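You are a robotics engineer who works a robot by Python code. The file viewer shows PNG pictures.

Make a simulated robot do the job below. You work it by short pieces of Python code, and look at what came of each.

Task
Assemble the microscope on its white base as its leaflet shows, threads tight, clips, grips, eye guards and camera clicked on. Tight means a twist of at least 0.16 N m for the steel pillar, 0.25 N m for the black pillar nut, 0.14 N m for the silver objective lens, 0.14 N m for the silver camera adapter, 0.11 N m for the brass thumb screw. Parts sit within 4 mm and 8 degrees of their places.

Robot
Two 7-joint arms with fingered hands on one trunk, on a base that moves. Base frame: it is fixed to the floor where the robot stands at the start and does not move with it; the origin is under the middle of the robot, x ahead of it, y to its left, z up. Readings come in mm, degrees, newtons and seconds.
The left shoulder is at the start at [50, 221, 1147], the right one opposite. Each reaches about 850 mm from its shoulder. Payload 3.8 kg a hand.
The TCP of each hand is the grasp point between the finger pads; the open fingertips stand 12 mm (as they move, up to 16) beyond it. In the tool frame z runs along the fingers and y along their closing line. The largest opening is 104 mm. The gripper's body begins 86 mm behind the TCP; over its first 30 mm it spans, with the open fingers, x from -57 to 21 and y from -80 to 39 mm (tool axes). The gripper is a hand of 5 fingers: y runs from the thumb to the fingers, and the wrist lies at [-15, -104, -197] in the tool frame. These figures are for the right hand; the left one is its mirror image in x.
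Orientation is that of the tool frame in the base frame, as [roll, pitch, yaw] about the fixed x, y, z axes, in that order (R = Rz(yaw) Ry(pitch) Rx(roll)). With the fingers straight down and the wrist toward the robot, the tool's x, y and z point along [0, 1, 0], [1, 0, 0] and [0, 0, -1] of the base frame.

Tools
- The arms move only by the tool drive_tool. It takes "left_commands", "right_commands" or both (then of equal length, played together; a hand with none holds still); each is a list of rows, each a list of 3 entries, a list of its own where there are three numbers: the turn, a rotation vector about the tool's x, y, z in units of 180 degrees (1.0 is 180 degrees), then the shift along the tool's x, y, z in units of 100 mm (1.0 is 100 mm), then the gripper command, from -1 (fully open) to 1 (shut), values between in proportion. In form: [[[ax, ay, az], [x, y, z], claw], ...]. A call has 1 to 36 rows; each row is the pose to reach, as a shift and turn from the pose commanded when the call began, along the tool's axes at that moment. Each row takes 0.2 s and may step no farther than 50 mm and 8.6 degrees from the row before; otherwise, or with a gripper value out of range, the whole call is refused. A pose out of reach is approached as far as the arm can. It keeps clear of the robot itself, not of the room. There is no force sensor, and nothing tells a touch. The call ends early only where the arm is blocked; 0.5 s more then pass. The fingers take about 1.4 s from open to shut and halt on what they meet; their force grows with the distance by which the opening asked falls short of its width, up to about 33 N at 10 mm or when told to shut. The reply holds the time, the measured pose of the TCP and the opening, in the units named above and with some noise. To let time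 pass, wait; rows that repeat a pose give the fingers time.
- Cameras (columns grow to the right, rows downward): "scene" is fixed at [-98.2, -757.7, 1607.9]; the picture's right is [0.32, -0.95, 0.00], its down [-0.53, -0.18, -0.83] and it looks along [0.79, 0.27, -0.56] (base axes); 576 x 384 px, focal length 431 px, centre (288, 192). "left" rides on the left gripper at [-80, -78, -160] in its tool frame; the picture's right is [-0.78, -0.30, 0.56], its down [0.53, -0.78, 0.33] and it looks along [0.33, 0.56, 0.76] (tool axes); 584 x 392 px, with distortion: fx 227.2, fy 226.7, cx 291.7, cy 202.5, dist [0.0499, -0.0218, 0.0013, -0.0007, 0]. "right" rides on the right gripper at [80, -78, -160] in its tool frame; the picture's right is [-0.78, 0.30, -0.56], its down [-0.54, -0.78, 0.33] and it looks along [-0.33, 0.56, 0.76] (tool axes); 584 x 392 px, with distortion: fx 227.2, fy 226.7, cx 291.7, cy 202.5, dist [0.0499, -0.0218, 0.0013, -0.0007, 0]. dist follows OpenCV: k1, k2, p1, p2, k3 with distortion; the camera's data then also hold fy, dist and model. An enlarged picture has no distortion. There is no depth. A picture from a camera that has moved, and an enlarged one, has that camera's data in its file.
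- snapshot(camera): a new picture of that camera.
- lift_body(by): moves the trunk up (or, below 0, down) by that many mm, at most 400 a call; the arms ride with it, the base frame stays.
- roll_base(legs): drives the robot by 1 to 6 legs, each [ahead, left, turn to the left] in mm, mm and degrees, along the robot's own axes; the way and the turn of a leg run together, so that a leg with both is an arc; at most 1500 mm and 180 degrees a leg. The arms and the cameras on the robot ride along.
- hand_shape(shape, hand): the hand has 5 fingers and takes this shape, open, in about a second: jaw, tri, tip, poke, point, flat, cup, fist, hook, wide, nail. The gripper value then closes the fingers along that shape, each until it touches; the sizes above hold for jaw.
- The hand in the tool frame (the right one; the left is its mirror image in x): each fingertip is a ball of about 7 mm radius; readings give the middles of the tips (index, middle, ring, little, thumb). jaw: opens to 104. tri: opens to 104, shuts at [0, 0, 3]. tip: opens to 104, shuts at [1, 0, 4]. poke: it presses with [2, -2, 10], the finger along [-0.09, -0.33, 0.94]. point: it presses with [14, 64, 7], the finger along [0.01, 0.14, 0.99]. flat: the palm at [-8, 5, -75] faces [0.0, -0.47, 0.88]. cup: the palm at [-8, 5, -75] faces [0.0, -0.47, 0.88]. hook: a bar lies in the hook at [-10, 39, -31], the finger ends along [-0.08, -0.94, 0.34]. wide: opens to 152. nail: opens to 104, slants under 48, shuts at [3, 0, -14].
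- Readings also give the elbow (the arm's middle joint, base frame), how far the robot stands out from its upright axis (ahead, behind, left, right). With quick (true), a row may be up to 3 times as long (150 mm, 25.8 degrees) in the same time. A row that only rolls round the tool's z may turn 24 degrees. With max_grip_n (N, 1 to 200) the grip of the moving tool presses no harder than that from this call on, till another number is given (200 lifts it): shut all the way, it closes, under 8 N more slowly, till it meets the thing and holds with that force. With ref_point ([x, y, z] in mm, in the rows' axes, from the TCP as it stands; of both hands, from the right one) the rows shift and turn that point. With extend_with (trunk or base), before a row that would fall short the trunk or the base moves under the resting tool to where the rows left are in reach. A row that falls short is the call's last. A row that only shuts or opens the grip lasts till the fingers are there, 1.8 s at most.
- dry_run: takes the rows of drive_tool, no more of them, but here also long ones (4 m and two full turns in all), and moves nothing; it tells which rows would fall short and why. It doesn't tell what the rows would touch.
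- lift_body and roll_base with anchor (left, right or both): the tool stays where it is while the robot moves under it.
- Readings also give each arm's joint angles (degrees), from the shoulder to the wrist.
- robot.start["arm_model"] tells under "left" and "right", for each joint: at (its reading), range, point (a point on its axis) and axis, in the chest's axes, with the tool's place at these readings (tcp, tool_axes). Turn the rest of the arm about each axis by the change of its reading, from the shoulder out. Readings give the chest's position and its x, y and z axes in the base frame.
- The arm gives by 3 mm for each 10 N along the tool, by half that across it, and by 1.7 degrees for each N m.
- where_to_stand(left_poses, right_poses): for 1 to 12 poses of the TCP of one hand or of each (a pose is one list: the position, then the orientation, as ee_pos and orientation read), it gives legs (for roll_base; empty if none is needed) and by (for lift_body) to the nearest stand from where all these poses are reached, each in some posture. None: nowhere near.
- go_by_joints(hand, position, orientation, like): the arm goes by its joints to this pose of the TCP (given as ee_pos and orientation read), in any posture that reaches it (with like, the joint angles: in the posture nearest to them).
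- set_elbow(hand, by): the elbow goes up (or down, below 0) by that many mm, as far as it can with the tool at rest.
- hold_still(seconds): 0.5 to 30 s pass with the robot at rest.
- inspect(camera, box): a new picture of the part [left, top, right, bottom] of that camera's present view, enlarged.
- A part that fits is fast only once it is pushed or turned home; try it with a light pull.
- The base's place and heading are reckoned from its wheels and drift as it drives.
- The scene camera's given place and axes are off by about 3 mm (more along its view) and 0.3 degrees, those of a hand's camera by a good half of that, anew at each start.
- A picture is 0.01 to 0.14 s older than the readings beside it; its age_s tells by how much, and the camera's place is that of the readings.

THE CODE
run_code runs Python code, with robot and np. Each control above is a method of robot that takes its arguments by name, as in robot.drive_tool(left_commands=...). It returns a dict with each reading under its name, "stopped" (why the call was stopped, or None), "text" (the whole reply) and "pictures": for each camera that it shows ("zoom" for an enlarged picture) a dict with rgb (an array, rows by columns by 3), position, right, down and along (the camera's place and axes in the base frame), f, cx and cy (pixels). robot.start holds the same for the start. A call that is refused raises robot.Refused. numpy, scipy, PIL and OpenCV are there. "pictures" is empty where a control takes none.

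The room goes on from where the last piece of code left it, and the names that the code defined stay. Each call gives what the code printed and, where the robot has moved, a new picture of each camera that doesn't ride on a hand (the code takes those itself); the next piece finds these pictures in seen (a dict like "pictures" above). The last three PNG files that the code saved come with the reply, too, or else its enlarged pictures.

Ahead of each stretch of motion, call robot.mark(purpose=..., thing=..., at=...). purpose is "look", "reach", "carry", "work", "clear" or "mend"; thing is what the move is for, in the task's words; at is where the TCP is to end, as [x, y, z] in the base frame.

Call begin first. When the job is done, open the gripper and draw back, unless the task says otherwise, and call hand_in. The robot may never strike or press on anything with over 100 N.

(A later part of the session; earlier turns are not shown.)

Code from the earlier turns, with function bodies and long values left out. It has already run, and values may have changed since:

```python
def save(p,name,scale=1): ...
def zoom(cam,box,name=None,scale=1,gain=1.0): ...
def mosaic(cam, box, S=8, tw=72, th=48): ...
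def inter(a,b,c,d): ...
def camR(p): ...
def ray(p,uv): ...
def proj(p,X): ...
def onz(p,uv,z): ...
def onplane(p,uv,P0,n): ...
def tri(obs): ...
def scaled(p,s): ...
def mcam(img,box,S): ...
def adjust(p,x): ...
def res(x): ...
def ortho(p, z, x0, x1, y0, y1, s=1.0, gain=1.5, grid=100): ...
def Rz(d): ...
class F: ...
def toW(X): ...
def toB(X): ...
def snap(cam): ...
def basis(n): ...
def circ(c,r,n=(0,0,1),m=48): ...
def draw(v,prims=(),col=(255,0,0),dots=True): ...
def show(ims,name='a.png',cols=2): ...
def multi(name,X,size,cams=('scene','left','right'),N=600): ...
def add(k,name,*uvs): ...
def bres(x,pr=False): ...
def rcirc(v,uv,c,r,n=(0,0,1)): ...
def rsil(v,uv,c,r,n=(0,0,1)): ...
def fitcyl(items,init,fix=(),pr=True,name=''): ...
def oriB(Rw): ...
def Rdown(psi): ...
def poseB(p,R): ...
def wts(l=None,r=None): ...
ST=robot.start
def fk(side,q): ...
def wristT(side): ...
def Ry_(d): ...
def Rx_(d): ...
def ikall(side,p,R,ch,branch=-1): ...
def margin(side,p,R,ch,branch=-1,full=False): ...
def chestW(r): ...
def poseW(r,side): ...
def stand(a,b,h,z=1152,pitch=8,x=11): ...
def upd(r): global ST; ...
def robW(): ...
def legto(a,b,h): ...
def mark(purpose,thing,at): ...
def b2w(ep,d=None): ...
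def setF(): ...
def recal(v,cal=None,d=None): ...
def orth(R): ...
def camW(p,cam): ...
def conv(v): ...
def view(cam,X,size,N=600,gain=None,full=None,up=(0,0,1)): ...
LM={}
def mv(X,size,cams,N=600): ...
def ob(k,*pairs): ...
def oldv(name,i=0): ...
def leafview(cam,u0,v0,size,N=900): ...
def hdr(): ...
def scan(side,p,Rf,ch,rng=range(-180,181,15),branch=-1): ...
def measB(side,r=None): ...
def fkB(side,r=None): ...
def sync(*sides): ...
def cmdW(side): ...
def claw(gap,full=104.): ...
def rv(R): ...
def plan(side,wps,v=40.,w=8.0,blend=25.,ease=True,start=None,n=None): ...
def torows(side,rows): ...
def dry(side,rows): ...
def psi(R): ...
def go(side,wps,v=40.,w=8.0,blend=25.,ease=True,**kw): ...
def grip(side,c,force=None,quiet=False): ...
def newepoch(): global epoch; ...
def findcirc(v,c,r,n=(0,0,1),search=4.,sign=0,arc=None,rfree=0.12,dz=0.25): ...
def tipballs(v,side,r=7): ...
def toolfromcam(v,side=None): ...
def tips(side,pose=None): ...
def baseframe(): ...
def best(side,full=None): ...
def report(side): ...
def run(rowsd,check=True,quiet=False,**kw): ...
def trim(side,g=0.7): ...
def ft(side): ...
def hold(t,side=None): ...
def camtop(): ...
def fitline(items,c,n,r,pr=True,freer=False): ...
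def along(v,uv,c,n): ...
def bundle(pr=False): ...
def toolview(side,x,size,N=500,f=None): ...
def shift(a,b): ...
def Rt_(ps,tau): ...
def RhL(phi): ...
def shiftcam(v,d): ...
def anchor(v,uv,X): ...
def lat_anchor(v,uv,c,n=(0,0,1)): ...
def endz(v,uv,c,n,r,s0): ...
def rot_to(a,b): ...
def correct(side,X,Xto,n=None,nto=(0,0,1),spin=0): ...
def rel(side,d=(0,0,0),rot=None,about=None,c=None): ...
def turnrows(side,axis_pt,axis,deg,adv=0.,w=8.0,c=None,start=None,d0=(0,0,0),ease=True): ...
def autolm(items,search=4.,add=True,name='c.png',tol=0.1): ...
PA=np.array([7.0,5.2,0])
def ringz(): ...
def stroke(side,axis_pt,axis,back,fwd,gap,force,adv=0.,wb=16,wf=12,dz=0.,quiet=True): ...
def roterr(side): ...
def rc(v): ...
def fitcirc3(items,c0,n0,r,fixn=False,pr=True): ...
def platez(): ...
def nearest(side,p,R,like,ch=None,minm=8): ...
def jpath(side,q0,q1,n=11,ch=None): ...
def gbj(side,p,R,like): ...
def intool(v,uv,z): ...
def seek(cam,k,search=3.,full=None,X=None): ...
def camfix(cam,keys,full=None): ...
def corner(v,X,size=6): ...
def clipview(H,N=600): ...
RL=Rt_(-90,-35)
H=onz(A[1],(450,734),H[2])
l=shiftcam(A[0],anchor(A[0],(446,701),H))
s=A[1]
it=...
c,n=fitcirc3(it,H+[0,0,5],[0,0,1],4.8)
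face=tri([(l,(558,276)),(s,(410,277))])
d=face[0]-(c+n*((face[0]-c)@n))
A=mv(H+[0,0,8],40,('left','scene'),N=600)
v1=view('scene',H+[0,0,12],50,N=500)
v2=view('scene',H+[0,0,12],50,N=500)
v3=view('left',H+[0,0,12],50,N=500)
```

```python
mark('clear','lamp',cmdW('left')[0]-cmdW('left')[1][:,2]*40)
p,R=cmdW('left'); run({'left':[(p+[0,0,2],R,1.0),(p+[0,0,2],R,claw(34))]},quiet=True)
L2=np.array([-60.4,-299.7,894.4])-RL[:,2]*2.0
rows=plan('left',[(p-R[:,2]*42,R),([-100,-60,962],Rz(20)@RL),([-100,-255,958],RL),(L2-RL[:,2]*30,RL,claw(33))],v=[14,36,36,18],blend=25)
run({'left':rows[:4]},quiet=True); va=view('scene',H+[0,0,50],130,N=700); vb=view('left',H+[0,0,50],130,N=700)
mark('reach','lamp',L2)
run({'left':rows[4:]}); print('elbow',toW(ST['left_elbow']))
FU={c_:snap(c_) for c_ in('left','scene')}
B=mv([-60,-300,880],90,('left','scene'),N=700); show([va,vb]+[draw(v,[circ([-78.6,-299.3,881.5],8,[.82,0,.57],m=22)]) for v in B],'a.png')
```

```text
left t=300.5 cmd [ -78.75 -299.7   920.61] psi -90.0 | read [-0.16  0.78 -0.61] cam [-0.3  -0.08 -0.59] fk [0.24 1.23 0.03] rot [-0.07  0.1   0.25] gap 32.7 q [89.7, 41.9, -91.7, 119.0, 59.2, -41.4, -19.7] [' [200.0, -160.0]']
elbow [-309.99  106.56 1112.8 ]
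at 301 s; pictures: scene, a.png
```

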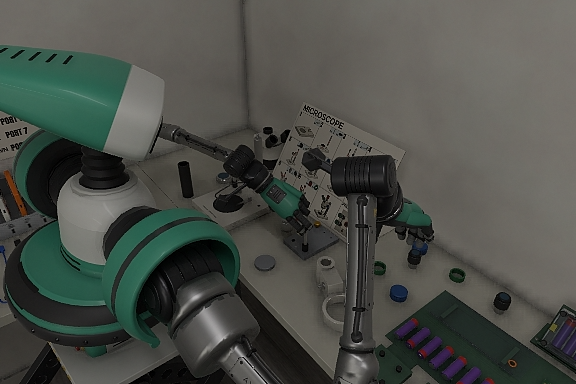

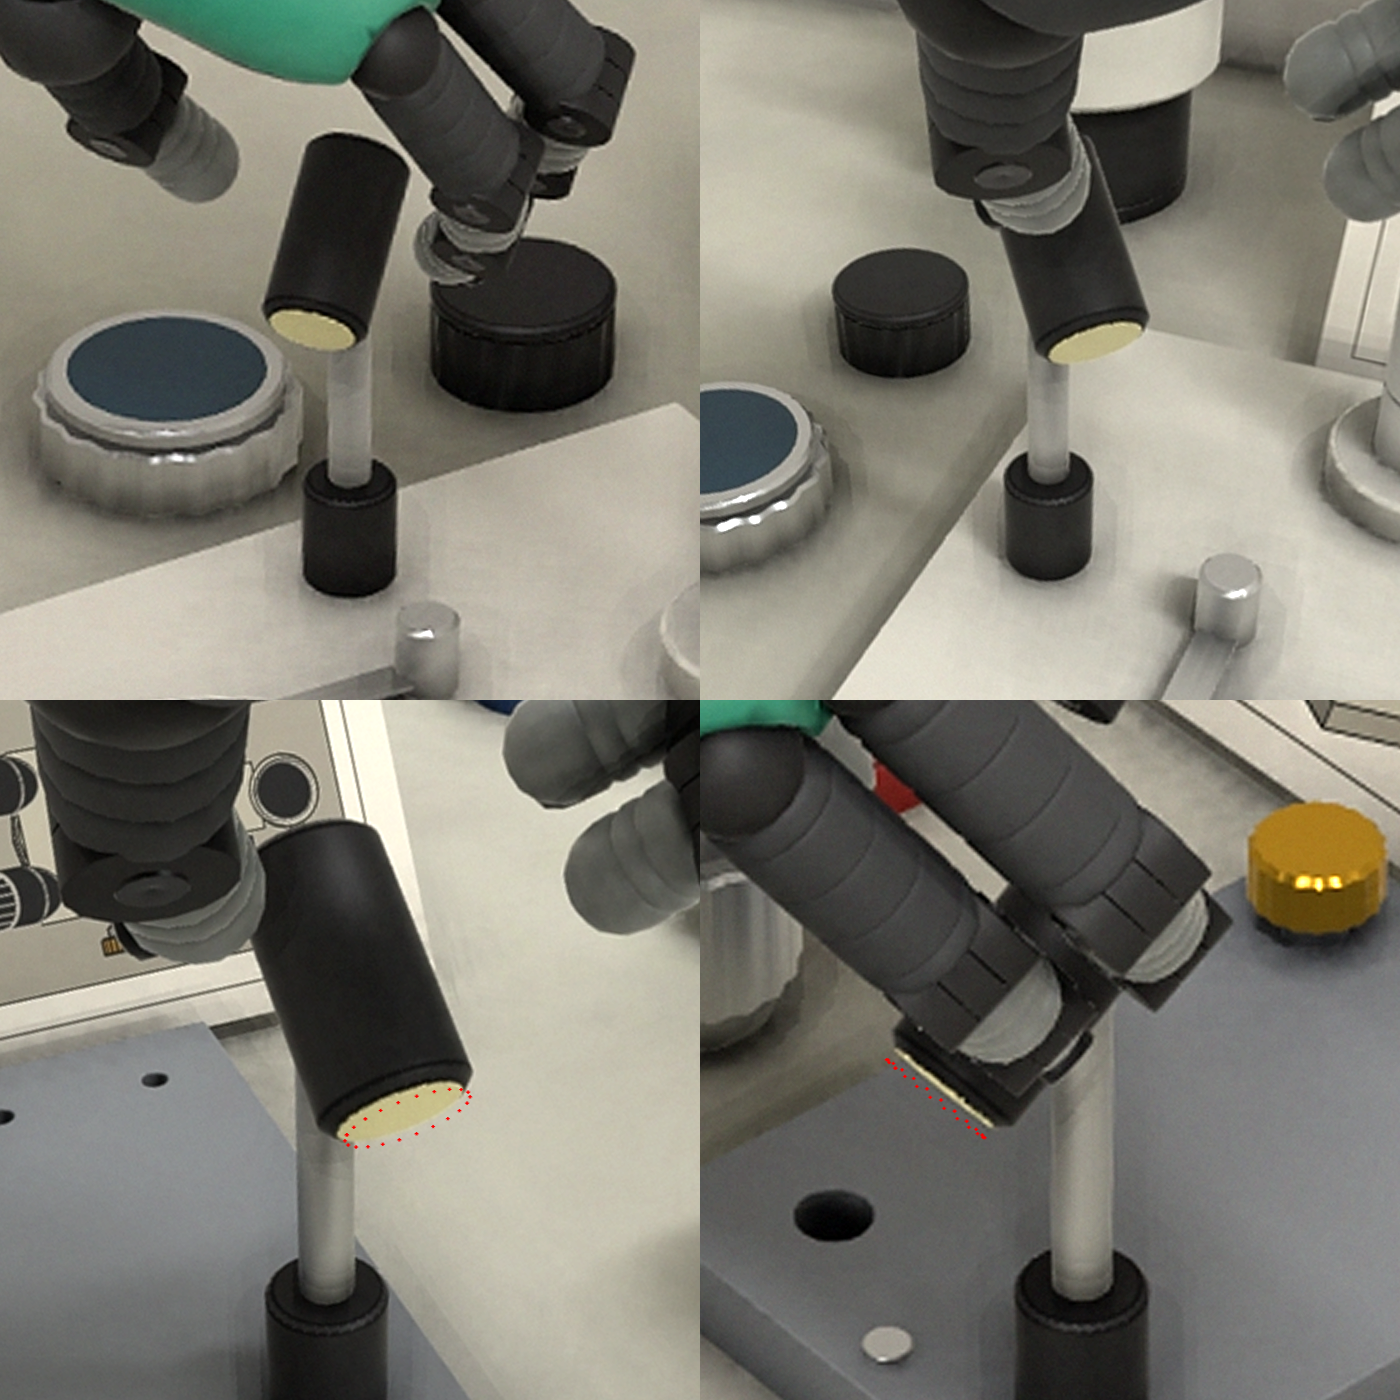

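```python
import inspect as _i
print(L2, cmdW('left'))
```

```text
[ -61.55 -299.7   896.04] (array([ -78.75, -299.7 ,  920.61]), array([[ 0.82,  0.  ,  0.57],
       [ 0.  , -1.  ,  0.  ],
       [ 0.57,  0.  , -0.82]]))
at 301 s; pictures: none, as the robot has not moved
```

```python
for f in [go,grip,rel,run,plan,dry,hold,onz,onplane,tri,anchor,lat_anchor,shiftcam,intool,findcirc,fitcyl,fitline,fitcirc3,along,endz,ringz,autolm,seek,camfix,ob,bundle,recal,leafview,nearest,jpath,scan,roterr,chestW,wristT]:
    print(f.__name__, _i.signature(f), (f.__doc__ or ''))
FU={c:snap(c) for c in ['scene','left','right']}
show([FU[c] for c in FU],'a.png',2)
vs=mv(L2+[0,0,-30],170,['scene','left','right'],N=600)
show([draw(v,[L2]) for v in vs],'b.png',3)
print(LM)
```

```text
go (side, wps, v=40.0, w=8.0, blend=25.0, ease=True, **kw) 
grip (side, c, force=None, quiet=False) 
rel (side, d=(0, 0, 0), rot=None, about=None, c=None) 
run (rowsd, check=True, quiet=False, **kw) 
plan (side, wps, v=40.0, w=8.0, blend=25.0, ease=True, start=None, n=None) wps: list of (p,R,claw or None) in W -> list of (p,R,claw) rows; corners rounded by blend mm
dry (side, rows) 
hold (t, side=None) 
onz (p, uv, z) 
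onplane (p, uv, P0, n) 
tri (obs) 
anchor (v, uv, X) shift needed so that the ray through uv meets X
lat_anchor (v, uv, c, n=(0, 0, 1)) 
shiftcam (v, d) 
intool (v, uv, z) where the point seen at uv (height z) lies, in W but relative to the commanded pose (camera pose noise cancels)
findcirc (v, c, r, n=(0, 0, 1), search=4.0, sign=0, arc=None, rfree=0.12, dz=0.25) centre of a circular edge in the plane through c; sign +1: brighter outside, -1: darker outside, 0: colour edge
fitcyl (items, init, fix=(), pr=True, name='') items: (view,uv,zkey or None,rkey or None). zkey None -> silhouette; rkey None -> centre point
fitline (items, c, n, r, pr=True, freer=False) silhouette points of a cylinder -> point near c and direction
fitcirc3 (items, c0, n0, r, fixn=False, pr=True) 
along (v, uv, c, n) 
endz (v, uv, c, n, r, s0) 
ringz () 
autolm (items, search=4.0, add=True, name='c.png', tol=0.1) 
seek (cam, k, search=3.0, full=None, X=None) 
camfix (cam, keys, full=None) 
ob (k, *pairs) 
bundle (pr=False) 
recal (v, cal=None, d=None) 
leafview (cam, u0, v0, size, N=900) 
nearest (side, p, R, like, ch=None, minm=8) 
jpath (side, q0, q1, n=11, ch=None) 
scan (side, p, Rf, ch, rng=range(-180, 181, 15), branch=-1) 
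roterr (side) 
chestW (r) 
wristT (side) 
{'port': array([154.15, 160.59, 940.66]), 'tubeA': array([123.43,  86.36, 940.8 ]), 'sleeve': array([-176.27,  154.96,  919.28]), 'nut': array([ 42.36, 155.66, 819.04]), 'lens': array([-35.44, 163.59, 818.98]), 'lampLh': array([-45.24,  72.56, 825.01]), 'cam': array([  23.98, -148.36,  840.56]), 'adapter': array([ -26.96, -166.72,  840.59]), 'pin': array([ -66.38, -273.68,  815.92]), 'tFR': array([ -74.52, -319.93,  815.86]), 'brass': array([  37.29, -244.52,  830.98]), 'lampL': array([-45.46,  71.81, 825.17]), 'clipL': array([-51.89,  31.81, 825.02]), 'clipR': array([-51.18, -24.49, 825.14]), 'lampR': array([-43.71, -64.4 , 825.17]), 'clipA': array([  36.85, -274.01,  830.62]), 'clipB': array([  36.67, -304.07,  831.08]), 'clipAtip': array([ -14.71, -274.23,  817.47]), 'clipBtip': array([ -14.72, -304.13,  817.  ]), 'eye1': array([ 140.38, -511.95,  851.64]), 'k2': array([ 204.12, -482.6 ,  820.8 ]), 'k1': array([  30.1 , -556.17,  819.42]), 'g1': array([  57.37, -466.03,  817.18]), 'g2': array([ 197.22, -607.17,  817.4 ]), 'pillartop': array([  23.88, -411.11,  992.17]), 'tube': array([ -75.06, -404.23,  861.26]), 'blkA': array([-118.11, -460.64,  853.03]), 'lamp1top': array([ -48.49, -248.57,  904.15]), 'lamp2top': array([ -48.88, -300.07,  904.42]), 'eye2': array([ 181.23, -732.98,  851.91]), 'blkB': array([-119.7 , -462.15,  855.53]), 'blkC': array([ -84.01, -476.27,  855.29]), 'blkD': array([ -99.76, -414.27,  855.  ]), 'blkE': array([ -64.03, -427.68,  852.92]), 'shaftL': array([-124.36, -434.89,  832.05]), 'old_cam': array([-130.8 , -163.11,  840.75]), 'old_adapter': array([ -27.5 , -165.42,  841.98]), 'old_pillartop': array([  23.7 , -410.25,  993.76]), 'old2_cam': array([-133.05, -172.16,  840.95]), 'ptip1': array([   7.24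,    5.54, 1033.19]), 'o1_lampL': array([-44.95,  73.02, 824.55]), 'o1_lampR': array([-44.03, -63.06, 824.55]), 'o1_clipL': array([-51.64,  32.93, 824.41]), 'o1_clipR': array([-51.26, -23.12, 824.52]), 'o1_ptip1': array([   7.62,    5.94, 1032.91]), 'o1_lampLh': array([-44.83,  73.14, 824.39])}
at 301 s; pictures: a.png, b.png
```

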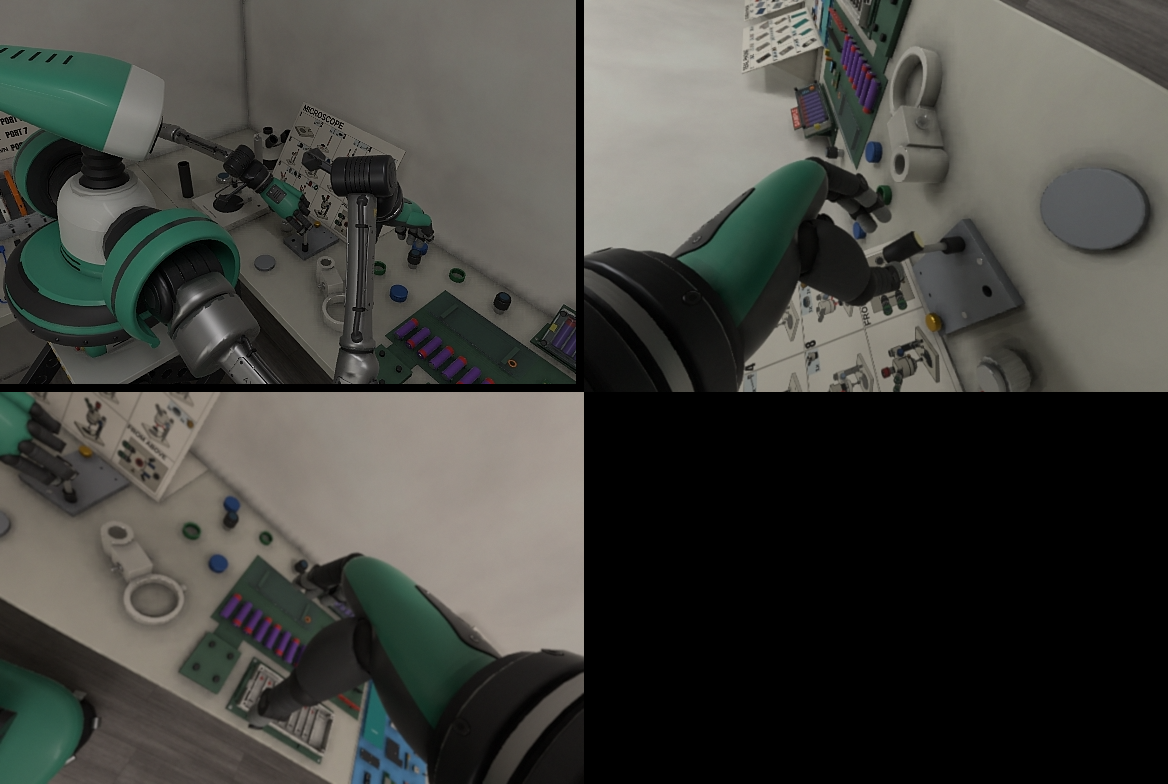

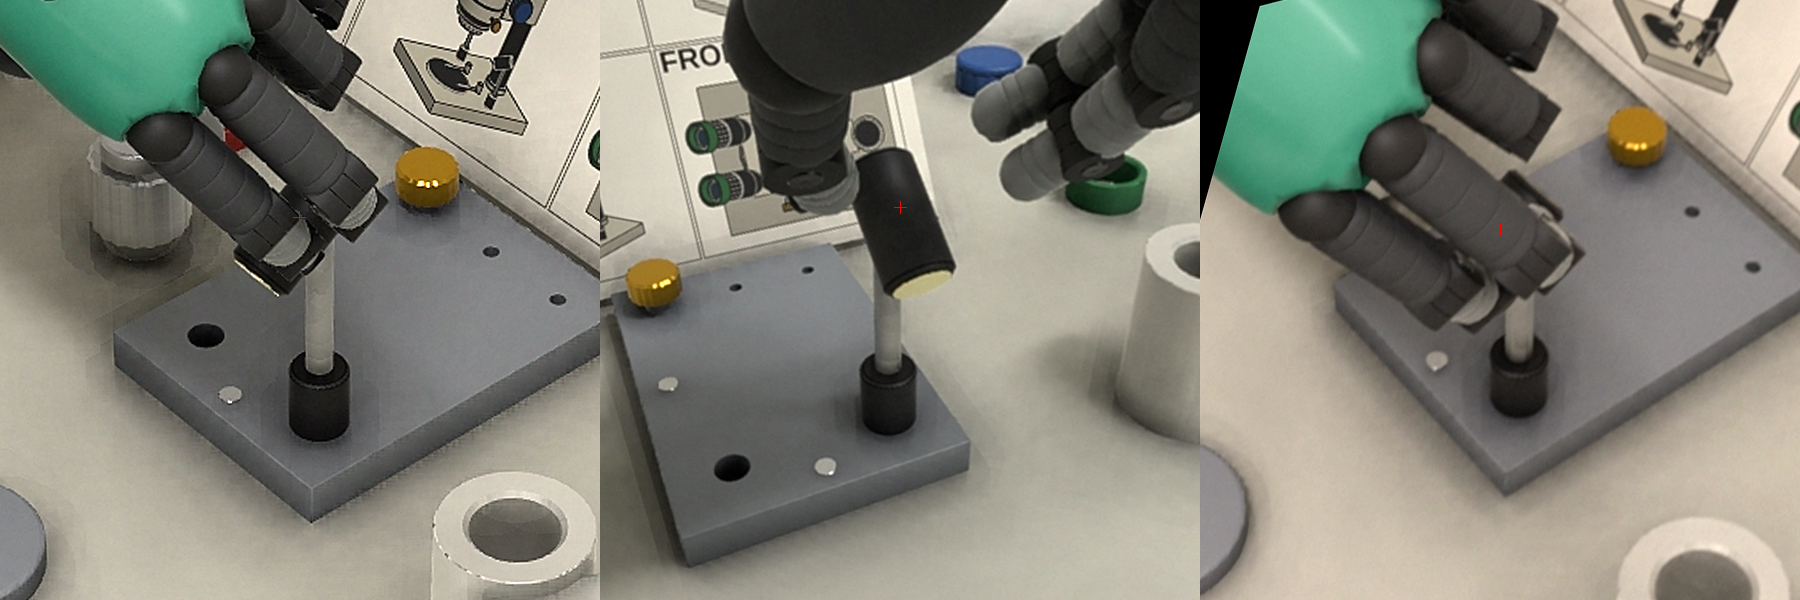

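```python
mark('reach','right lamp',L2)
go('left',[(L2+[0.3,0,0.3],RL,claw(31))],v=15)
grip('left',1,10)
report('left'); print(ft('left'))
mark('carry','right lamp',LM['lampR']+[0,0,78])
go('left',[(cmdW('left')[0]+[0,0,24],RL,None)],v=10)
FU={c:snap(c) for c in ['scene','left','right']}
p,R=cmdW('left')
vs=mv(p+[0,0,-45],150,['scene','left','right'],N=600)
show([draw(v,[p,p+[7,0,-91]]) for v in vs],'b.png',3)
```

```text
left t=301.8 cmd [ -61.25 -299.7   896.34] psi -90.0 | read [-0.03 -0.46  0.16] cam [-0.82 -1.78 -1.53] fk [-0.38  0.31 -0.09] rot [-0.03  0.1   0.18] gap 30.6 q [87.4, 40.0, -92.9, 114.2, 58.4, -38.4, -22.1] [' [200.0, -170.0]']
left t=302.9 cmd [ -61.25 -299.7   896.34] psi -90.0 | read [ 0.14 -1.07 -0.94] cam [-0.01 -1.28 -2.74] fk [ 0.59  0.94 -0.23] rot [-0.09  0.13  0.17] gap 14.0 q [87.4, 40.0, -92.9, 114.1, 58.3, -38.4, -22.1] [' [200.0, -170.0]']
left t=302.9 cmd [ -61.25 -299.7   896.34] psi -90.0 | read [ 0.14 -1.07 -0.94] cam [-0.01 -1.28 -2.74] fk [ 0.59  0.94 -0.23] rot [-0.09  0.13  0.17] gap 14.0 q [87.4, 40.0, -92.9, 114.1, 58.3, -38.4, -22.1] [' [200.0, -170.0]']
[ -8.9  13.    4.4   8.8  13.    4.3  24.7  -6.7 -56.9  -0.1 -18.2   3.2]
left t=304.2 cmd [ -61.25 -299.7   920.34] psi -90.0 | read [-0.5  -0.66  0.56] cam [ 0.9  -2.06 -0.23] fk [ 0.45  1.08 -0.14] rot [-0.06  0.05  0.14] gap 12.8 q [89.7, 40.4, -91.3, 115.1, 62.0, -40.5, -23.0] [' [190.0, -160.0]']
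at 304 s; pictures: scene, b.png
```

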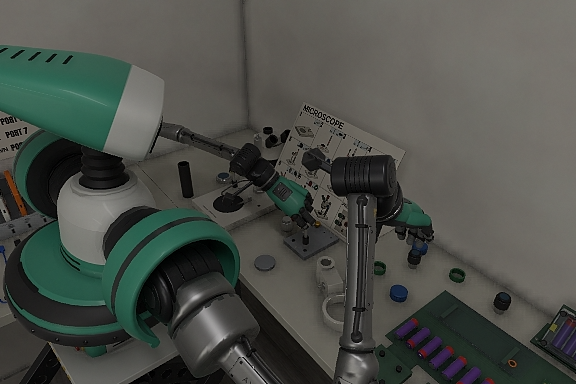

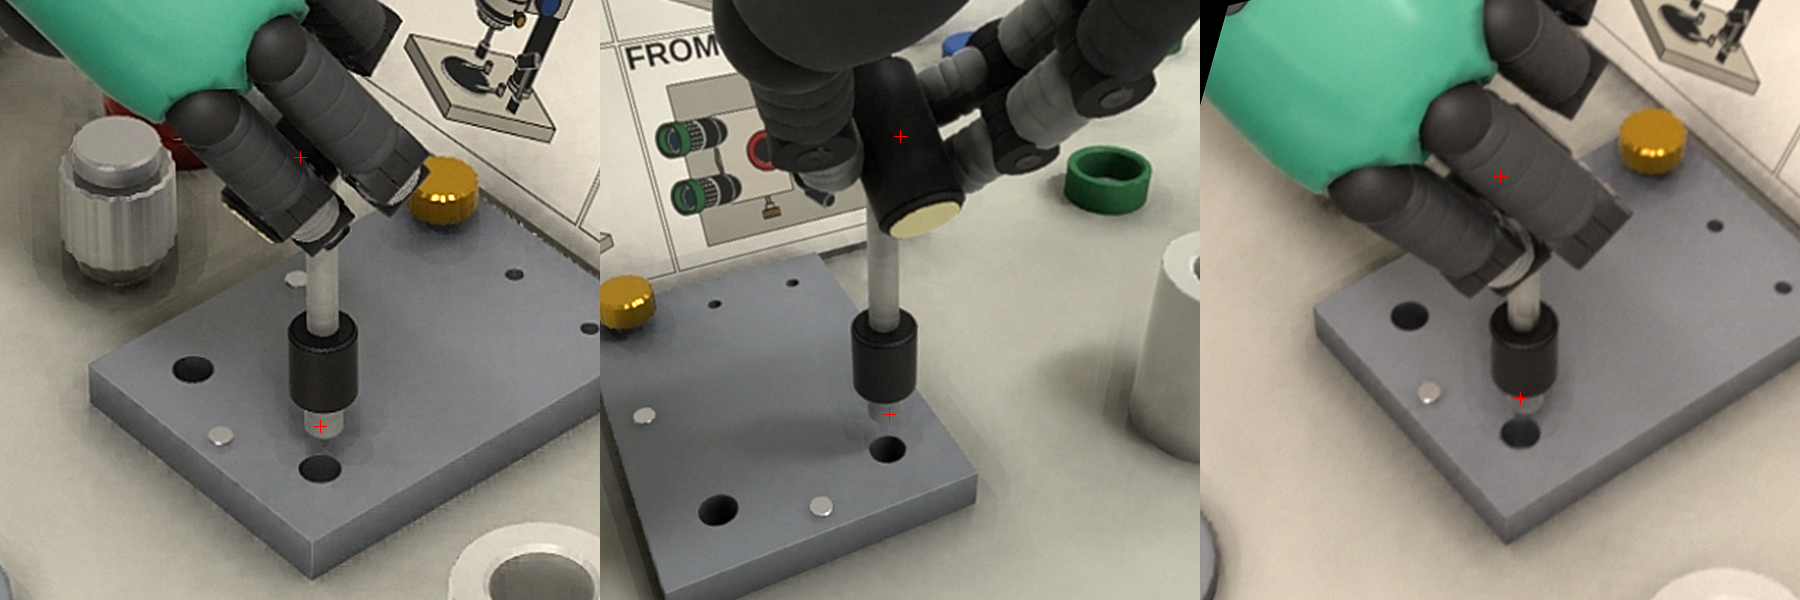

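```python
p,R=cmdW('left'); tip=p+[8,0.3,-91.5]
pT,RT=correct('left',tip,LM['lampR']+[0,0,5],spin=-45)
print(pT,psi(RT))
Rm=Rz(-30)@R
go('left',[(p+[0,10,26],Rz(-3)@R,None),(np.array([-56,-160,947]),Rm,None),(pT+[0,-8,18],RT,None),(pT,RT,None)],v=[20,35,30,10],w=6,blend=15)
FU={c:snap(c) for c in ['scene','left']}
vs=mv(LM['lampR']+[0,0,15],80,['scene','left'],N=600)+mv(LM['lampR']+[-20,30,60],260,['scene','left'],N=600)
show([draw(v,[circ(LM['lampR'],5)]) for v in vs],'b.png',2)
```

```text
[-49.57 -58.96 921.67] -135.0
left t=307.1 cmd [-49.57 -58.96 921.67] psi -135.0 | read [ 0.78 -2.   -3.37] cam [-0.62 -3.57 -2.9 ] fk [ 0.6  -2.26 -1.23] rot [-0.07 -0.    0.22] gap 12.9 q [83.1, 56.6, -78.1, 80.6, 131.0, -81.1, -134.2] [' [70.0, -100.0]']
at 307 s; pictures: scene, b.png
```

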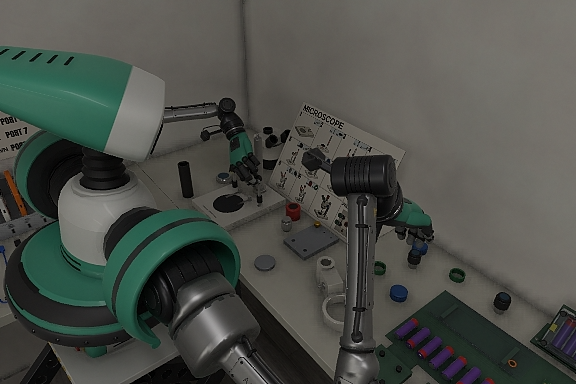

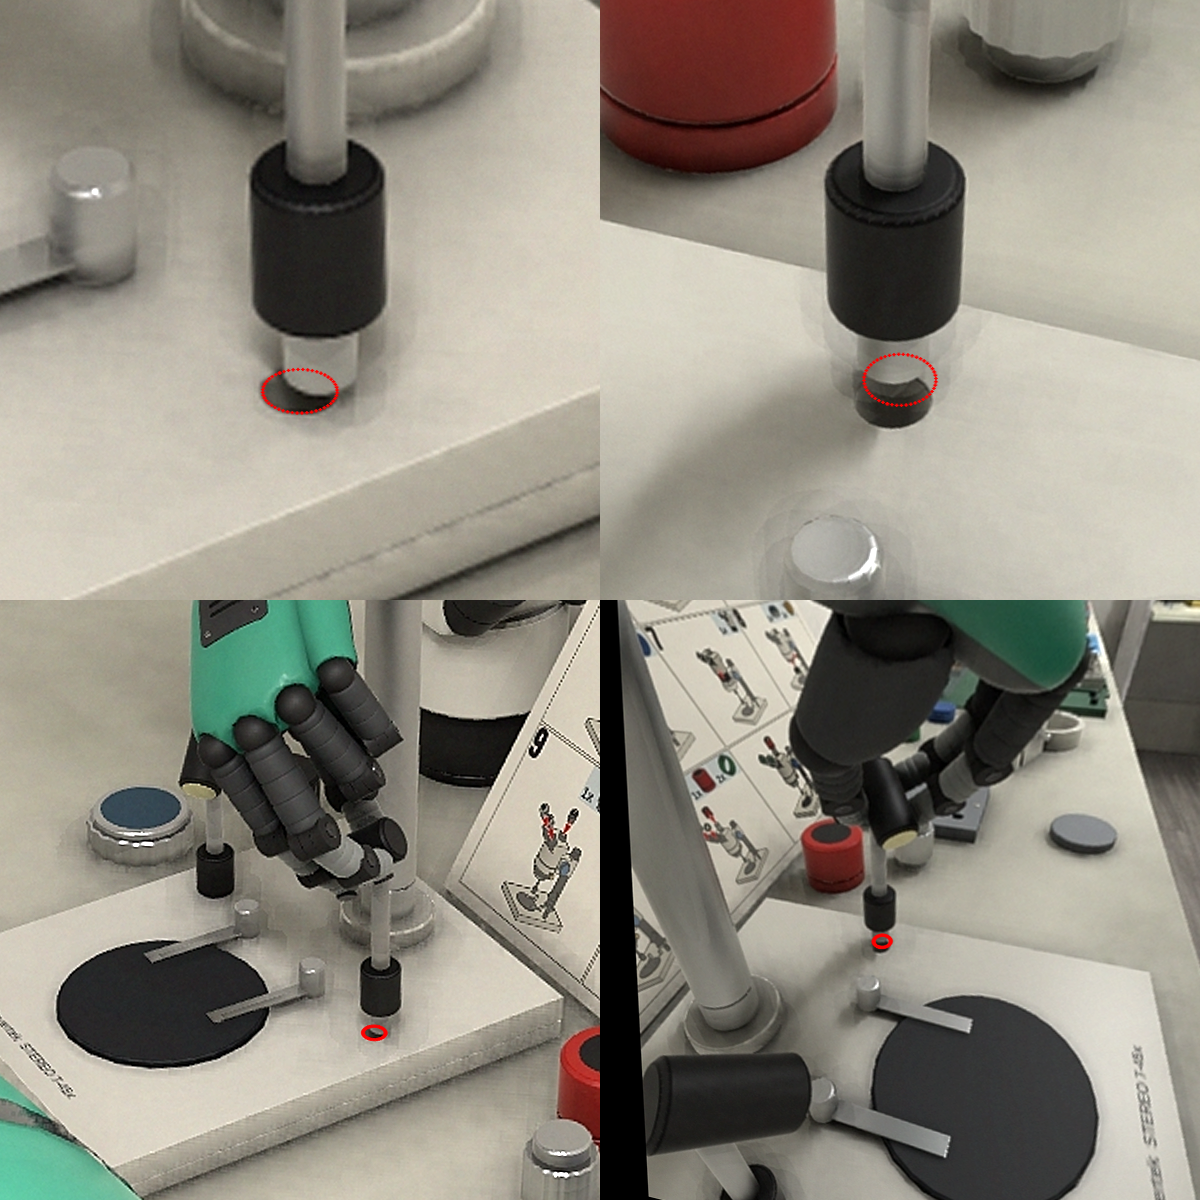

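```python
H=LM['lampR']
v0=shiftcam(vs[0],anchor(vs[0],(299,391),H)); v1=shiftcam(vs[1],anchor(vs[1],(293,402),H))
tp=tri([(v0,(320,375)),(v1,(293,358))]); print(tp)
tp=np.array(tp[0] if isinstance(tp,tuple) else tp); print(tp-H)
ft_=tri([(v0,(317,172)),(v1,(295,172))]); print(ft_)
```

```text
(array([-42.53, -68.08, 829.73]), array([0.22, 0.22]))
[ 1.18 -3.68  4.56]
(array([-42.96, -67.96, 862.85]), array([0.25, 0.25]))
at 307 s; pictures: none, as the robot has not moved
```

```python
p,R=cmdW('left')
go('left',[(p+[-1.1,3.5,-2.5],R,None)],v=10)
FU={c:snap(c) for c in ['scene','left']}
vs=mv(LM['lampR']+[0,0,10],60,['scene','left'],N=600)
show([draw(v,[]) for v in vs],'b.png',2)
```

```text
left t=307.8 cmd [-50.67 -55.46 919.17] psi -135.0 | read [ 0.55 -0.98 -2.37] cam [ 0.43 -1.67 -2.14] fk [ 1.35 -1.51 -1.11] rot [-0.05 -0.09  0.26] gap 12.9 q [82.8, 56.8, -78.0, 80.2, 130.9, -81.4, -134.9] [' [60.0, -110.0]']
at 308 s; pictures: scene, b.png
```

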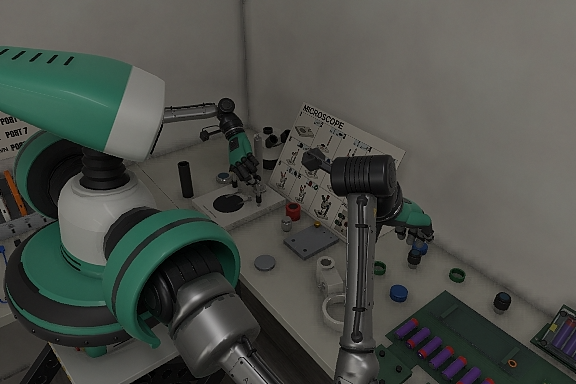

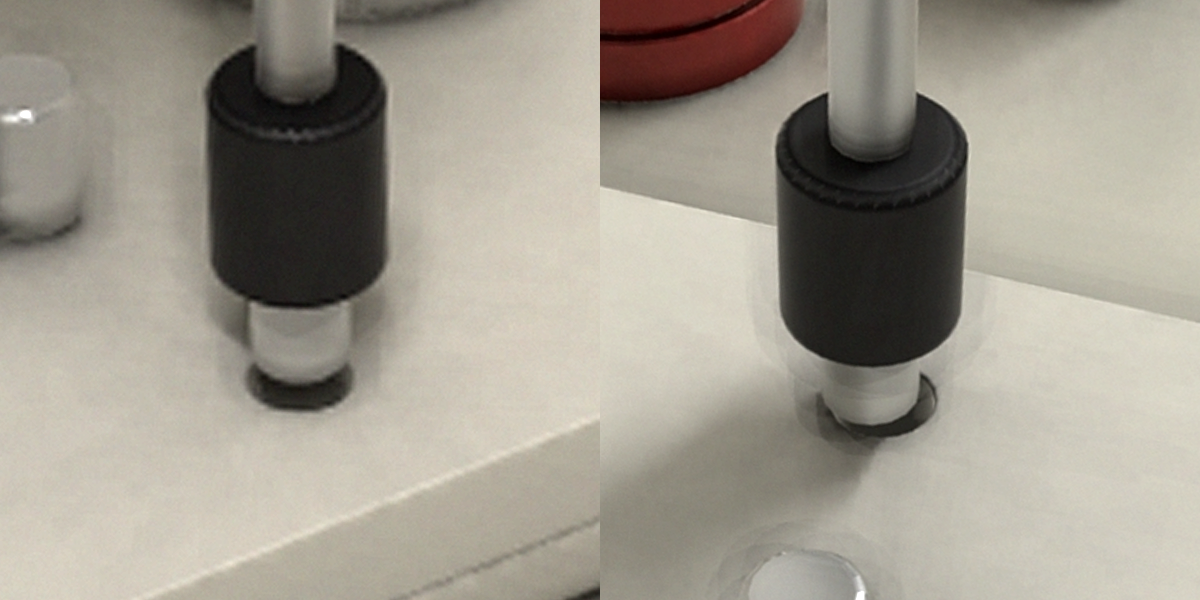

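```python
v0=shiftcam(vs[0],anchor(vs[0],(300,381),H)); v1=shiftcam(vs[1],anchor(vs[1],(287,401),H))
tp=tri([(v0,(300,355)),(v1,(270,391))]); print(tp); d=tp[0]-H; print(d)
p,R=cmdW('left'); p1=p-[d[0]*.8,d[1]*.8,0]
go('left',[(p1+[0,0,-0.5],R,None),(p1+[0,0,-d[2]-10.5],R,None)],v=[2,4],blend=0)
FU={c:snap(c) for c in ['scene','left']}
vs=mv(LM['lampR']+[0,0,10],60,['scene','left'],N=600)
show([draw(v,[]) for v in vs],'b.png',2)
```

```text
(array([-42.57, -63.03, 827.28]), array([0.24, 0.24]))
[1.14 1.38 2.11]
left t=309.1 cmd [-51.58 -56.56 906.55] psi -135.0 | read [1.16 0.04 0.95] cam [-1.31 -0.97 -0.22] fk [ 1.29 -0.12  1.35] rot [ 0.02 -0.11  0.24] gap 10.3 q [81.6, 56.8, -78.0, 80.1, 130.6, -80.6, -135.7] [' [60.0, -110.0]']
at 309 s; pictures: scene, b.png
```

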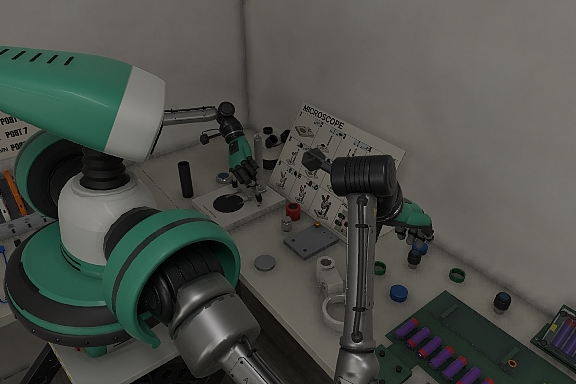

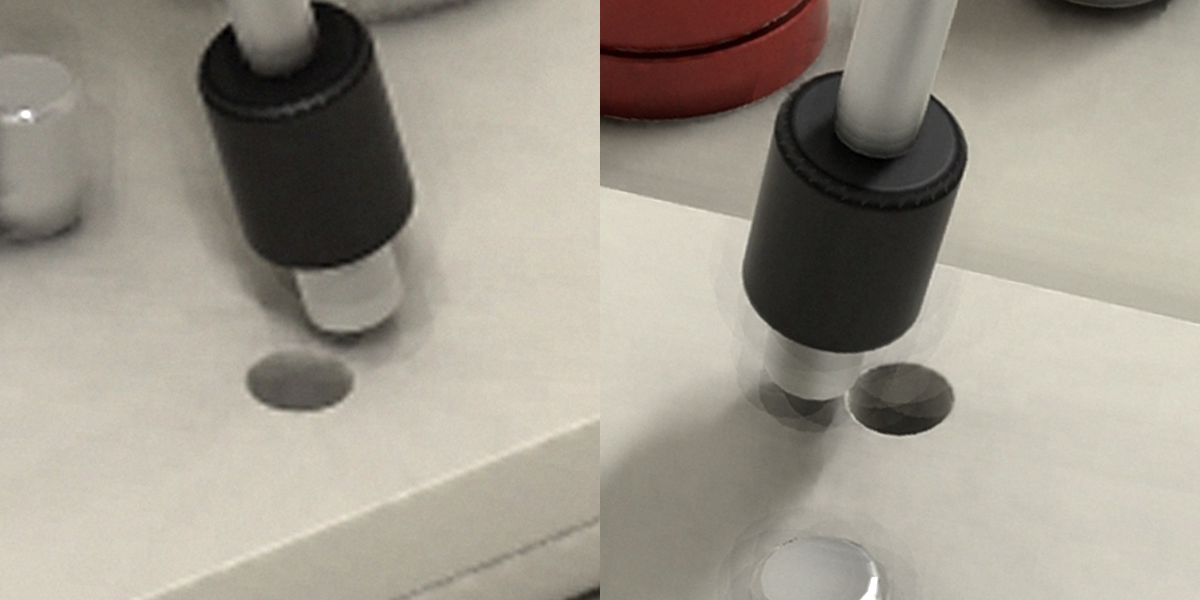

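```python
print(ft('left'))
vb=mv(LM['lampR']+[-5,5,50],140,['scene','left'],N=800)
show([draw(v,[]) for v in vb],'c.png',2)
FU['right']=snap('right'); show([FU['right']],'a.png')
```

```text
[ -9.    7.8   3.1   7.9   7.4   1.7  25.1  -3.7 -65.   -0.9  -9.2   1.3]
at 309 s; pictures: c.png, a.png
```

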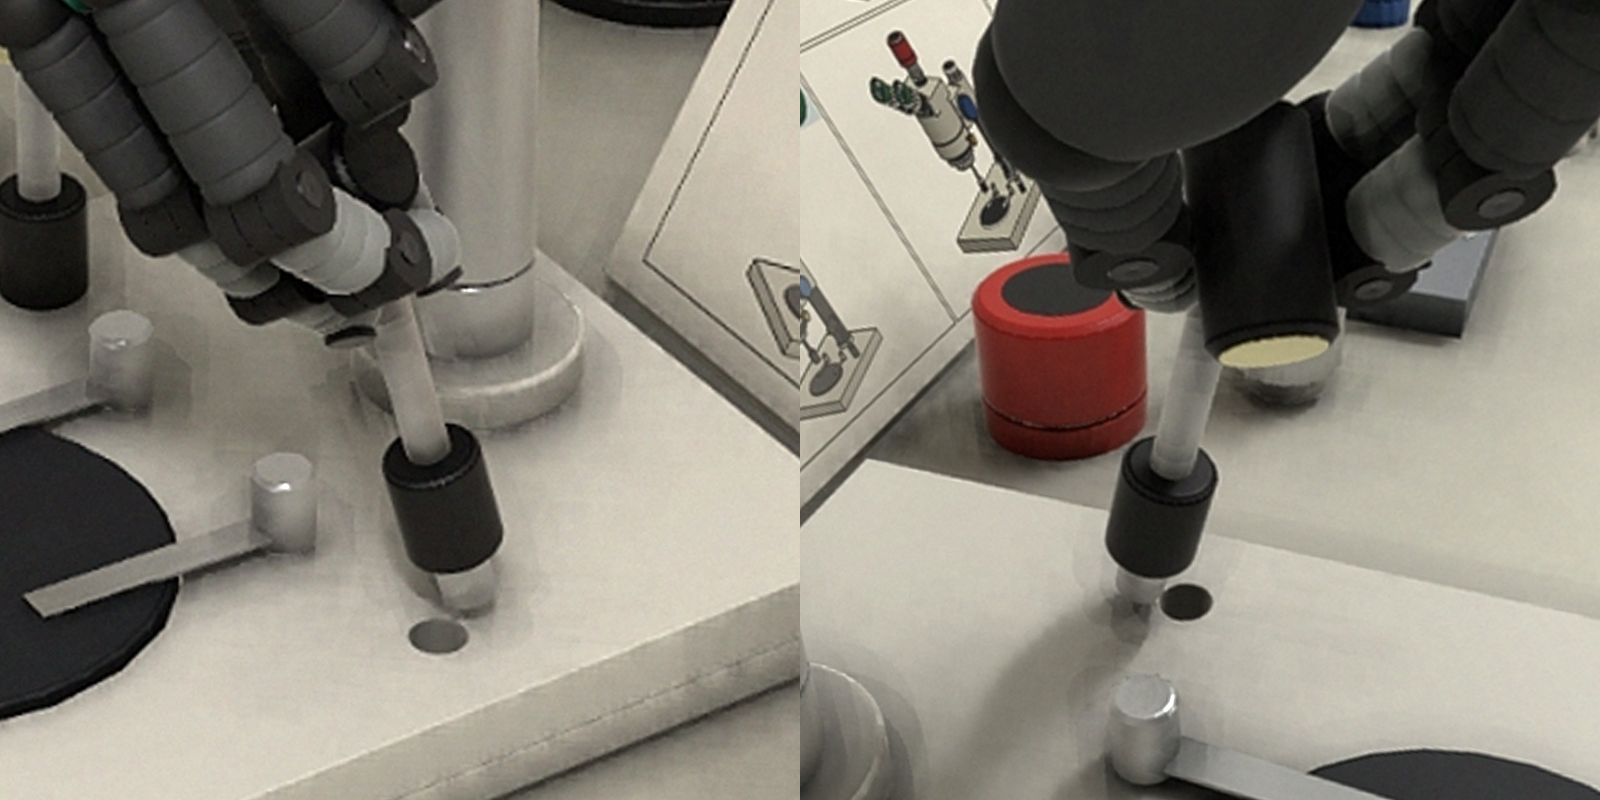

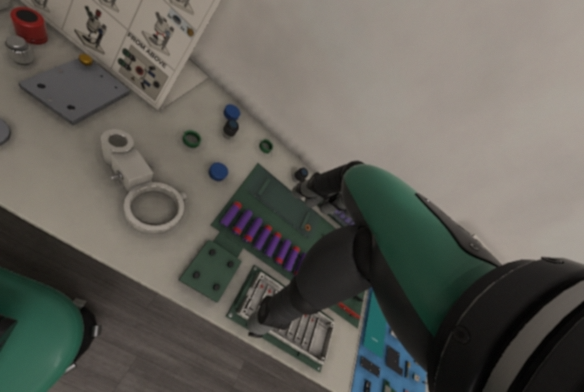

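```python
mark('mend','right lamp',cmdW('left')[0]+[0,0,6])
p,R=cmdW('left')
go('left',[(p+[0,0,7],R,None)],v=4)
print(ft('left'))
FU={c:snap(c) for c in ['scene','left']}
vb=mv(LM['lampR']+[0,5,35],100,['scene','left'],N=900)
show([draw(v,[]) for v in vb],'c.png',2)
```

```text
left t=310.4 cmd [-51.58 -56.56 913.55] psi -135.0 | read [ 0.02 -0.6  -0.25] cam [-1.29 -0.56 -1.06] fk [ 1.12 -0.64  0.34] rot [ 0.06 -0.05  0.28] gap 7.8 q [82.0, 56.9, -77.6, 80.4, 130.6, -81.1, -135.0] [' [60.0, -110.0]']
[ -8.7   6.9   2.3   9.1   4.8   1.   25.1  -3.7 -65.    0.   -8.4   0.7]
at 310 s; pictures: scene, c.png
```

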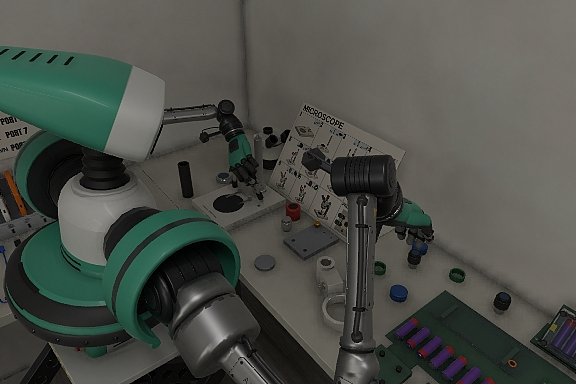

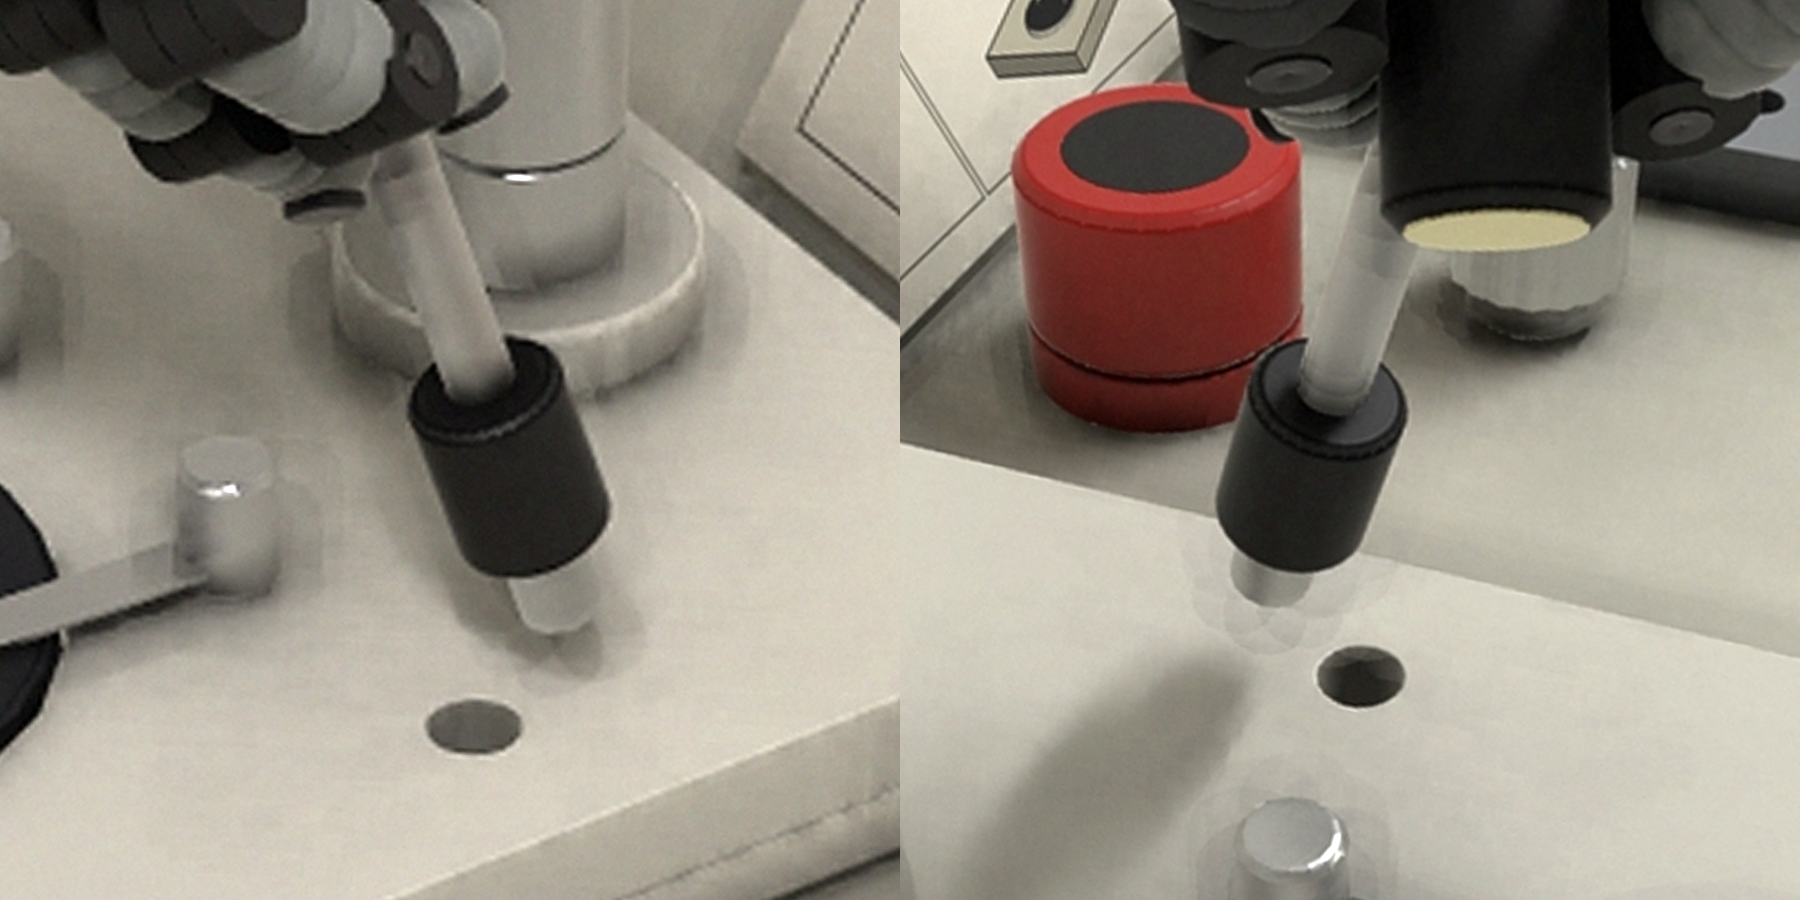

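```python
v0=shiftcam(vb[0],anchor(vb[0],(474,726),H)); v1=shiftcam(vb[1],anchor(vb[1],(461,676),H))
tp=tri([(v0,(558,610)),(v1,(369,578))]); ftp=tri([(v0,(484,388)),(v1,(430,395))]); print(tp,ftp)
items=[(v0,(412,420)),(v0,(457,540)),(v0,(562,372)),(v0,(608,495)),(v1,(351,390)),(v1,(318,492)),(v1,(507,425)),(v1,(465,535))]
n0=(ftp[0]-tp[0]); print(np.linalg.norm(n0)); n0/=np.linalg.norm(n0); print(n0)
print(fitline(items,ftp[0],n0,9))
items=[(v0,(441,380)),(v0,(385,230)),(v0,(511,365)),(v0,(440,170)),(v1,(403,370)),(v1,(453,215)),(v1,(470,390)),(v1,(512,258))]
r_=fitline(items,ftp[0],n0,4,freer=True); print(r_)
lf=tri([(v1,(597,228)),(v0,(0,0))]) if 0 else None
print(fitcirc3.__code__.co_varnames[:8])
```

```text
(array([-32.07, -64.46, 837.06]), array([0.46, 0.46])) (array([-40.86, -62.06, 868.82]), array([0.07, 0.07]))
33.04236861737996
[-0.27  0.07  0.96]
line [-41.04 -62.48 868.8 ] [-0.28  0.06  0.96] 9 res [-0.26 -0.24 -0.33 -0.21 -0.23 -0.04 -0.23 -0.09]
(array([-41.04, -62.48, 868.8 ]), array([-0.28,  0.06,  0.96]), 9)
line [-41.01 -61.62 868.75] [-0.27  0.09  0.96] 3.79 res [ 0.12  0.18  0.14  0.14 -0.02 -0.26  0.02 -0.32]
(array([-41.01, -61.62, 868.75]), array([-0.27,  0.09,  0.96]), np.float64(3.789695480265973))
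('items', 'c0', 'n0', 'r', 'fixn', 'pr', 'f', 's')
at 310 s; pictures: none, as the robot has not moved
```

```python
n=np.array([-0.275,0.07,0.96]); n/=np.linalg.norm(n); tip=np.array([-41.0,-62.1,868.8])-33*n
def ray(v,uv): 
    d=v['along']+(uv[0]-v['cx'])/v['f']*v['right']+(uv[1]-v['cy'])/v['f']*v['down']; return d/np.linalg.norm(d)
N_=np.cross(ray(v1,(597,228)),ray(v1,(600,0))); N_/=np.linalg.norm(N_)
D=rot_to(n,[0,0,1]); 
for hd in range(60,200,10):
    d=D.T@(Rz(hd)@[np.cos(np.radians(35)),0,-np.sin(np.radians(35))]); print(hd,round(np.degrees(np.arcsin(d@N_)),1),end=' | ')
print()
HANDL=np.array([[45,-57,-108],[57,-20,-90],[57,10,-70],[57,40,-40],[15,-80,-100],[-10,-80,-90],[20,-68,-60],[50,-80,-140],[55,-104,-197],[15,-135,-175],[-80,-78,-160],[-95,-70,-140]],float)
def clear_pillar(p,R,pts=HANDL,top=1027):
    W=p+pts@R.T; r=np.linalg.norm(W[:,:2]-PA[:2],axis=1)-12.4; dz=np.maximum(W[:,2]-top,0); return np.hypot(np.maximum(r,0),dz)+np.minimum(r,0)*(dz==0)
print('now',clear_pillar(*cmdW('left')).round())
for s in [0,20,30,40,50,60]:
    pT,RT=correct('left',tip,H+[0,0,-12],n,spin=s); print(s,pT,clear_pillar(pT,RT).round(),margin('left',pT,RT,chestW(ST),full=True))
```

```text
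60 -48.6 | 70 -40.6 | 80 -32.5 | 90 -24.3 | 100 -16.1 | 110 -8.1 | 120 -0.2 | 130 7.4 | 140 14.6 | 150 21.2 | 160 27.2 | 170 32.3 | 180 36.1 | 190 38.5 | 
now [ 24.  53.  83. 115.  31.  45.  11.  39.  97.  95. 143. 144.]
0 [-41.53 -62.11 892.38] [  6.  45.  77. 112.   2.  18.  -2.   8.  64.  73. 108. 114.] (np.float64(24.334009509541247), array([  92.35,   43.33,  -95.29,   61.32,  139.14,  -90.67, -131.46]), array([-312.7 ,  111.15, 1122.09]))
20 [-42.45 -61.51 892.38] [  4.  34.  67. 102.  29.  48.   9.  16.  72.  90. 138. 144.] (np.float64(36.855139707088256), array([  75.22,   53.45,  -70.03,   77.72,  125.33,  -78.14, -109.33]), array([-362.82,  145.39, 1081.11]))
30 [-42.97 -61.33 892.38] [ 16.  31.  62.  96.  44.  63.  23.  30.  82. 103. 153. 159.] (np.float64(43.610936782887634), array([ 66.6 ,  56.71, -60.07,  85.39, 119.05, -71.39, -98.68]), array([-385.99,  155.12, 1065.72]))
40 [-43.51 -61.25 892.38] [ 30.  30.  57.  89.  59.  77.  36.  45.  93. 117. 167. 172.] (np.float64(49.91621185313147), array([ 61.16,  60.17, -55.47,  92.65, 114.08, -63.16, -88.14]), array([-406.59,  164.28, 1061.47]))
50 [-44.06 -61.27 892.38] [ 43.  32.  53.  81.  73.  91.  50.  60. 106. 132. 180. 185.] (np.float64(44.55300903279806), array([ 50.22,  60.49, -43.6 ,  99.45, 103.24, -58.66, -74.8 ]), array([-425.55,  165.26, 1042.56]))
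60 [-44.6  -61.38 892.38] [ 56.  36.  49.  74.  87. 104.  63.  75. 119. 147. 192. 197.] (np.float64(38.32763383182646), array([ 40.32,  58.96, -33.09, 105.67,  90.3 , -56.21, -60.32]), array([-440.89,  161.5 , 1022.17]))
at 310 s; pictures: none, as the robot has not moved
```

```python
pT,RT=correct('left',tip,H+[0,0,5],n,spin=30)
mark('mend','right lamp',pT)
go('left',[(pT,RT,None)],v=10,w=5)
print(ft('left'))
FU={c:snap(c) for c in ['scene','left']}
vs=mv(H+[0,0,22],80,['scene','left'],N=700)+mv(H+[10,30,130],260,['scene','left'],N=700)
show([draw(v,[]) for v in vs],'b.png',2)
```

```text
left t=312.6 cmd [-42.97 -61.33 909.38] psi -104.0 | read [ 0.16  0.03 -1.18] cam [-0.52 -1.9  -0.38] fk [-0.15 -1.02 -1.1 ] rot [0.21 0.06 0.02] gap 6.0 q [82.6, 59.5, -80.1, 85.7, 129.3, -66.5, -101.3] [' [100.0, -60.0]']
[ -9.6   7.1   3.6   8.4   4.6   1.3  25.1  -3.7 -65.   -0.8  -9.4   2.3]
at 313 s; pictures: scene, b.png
```

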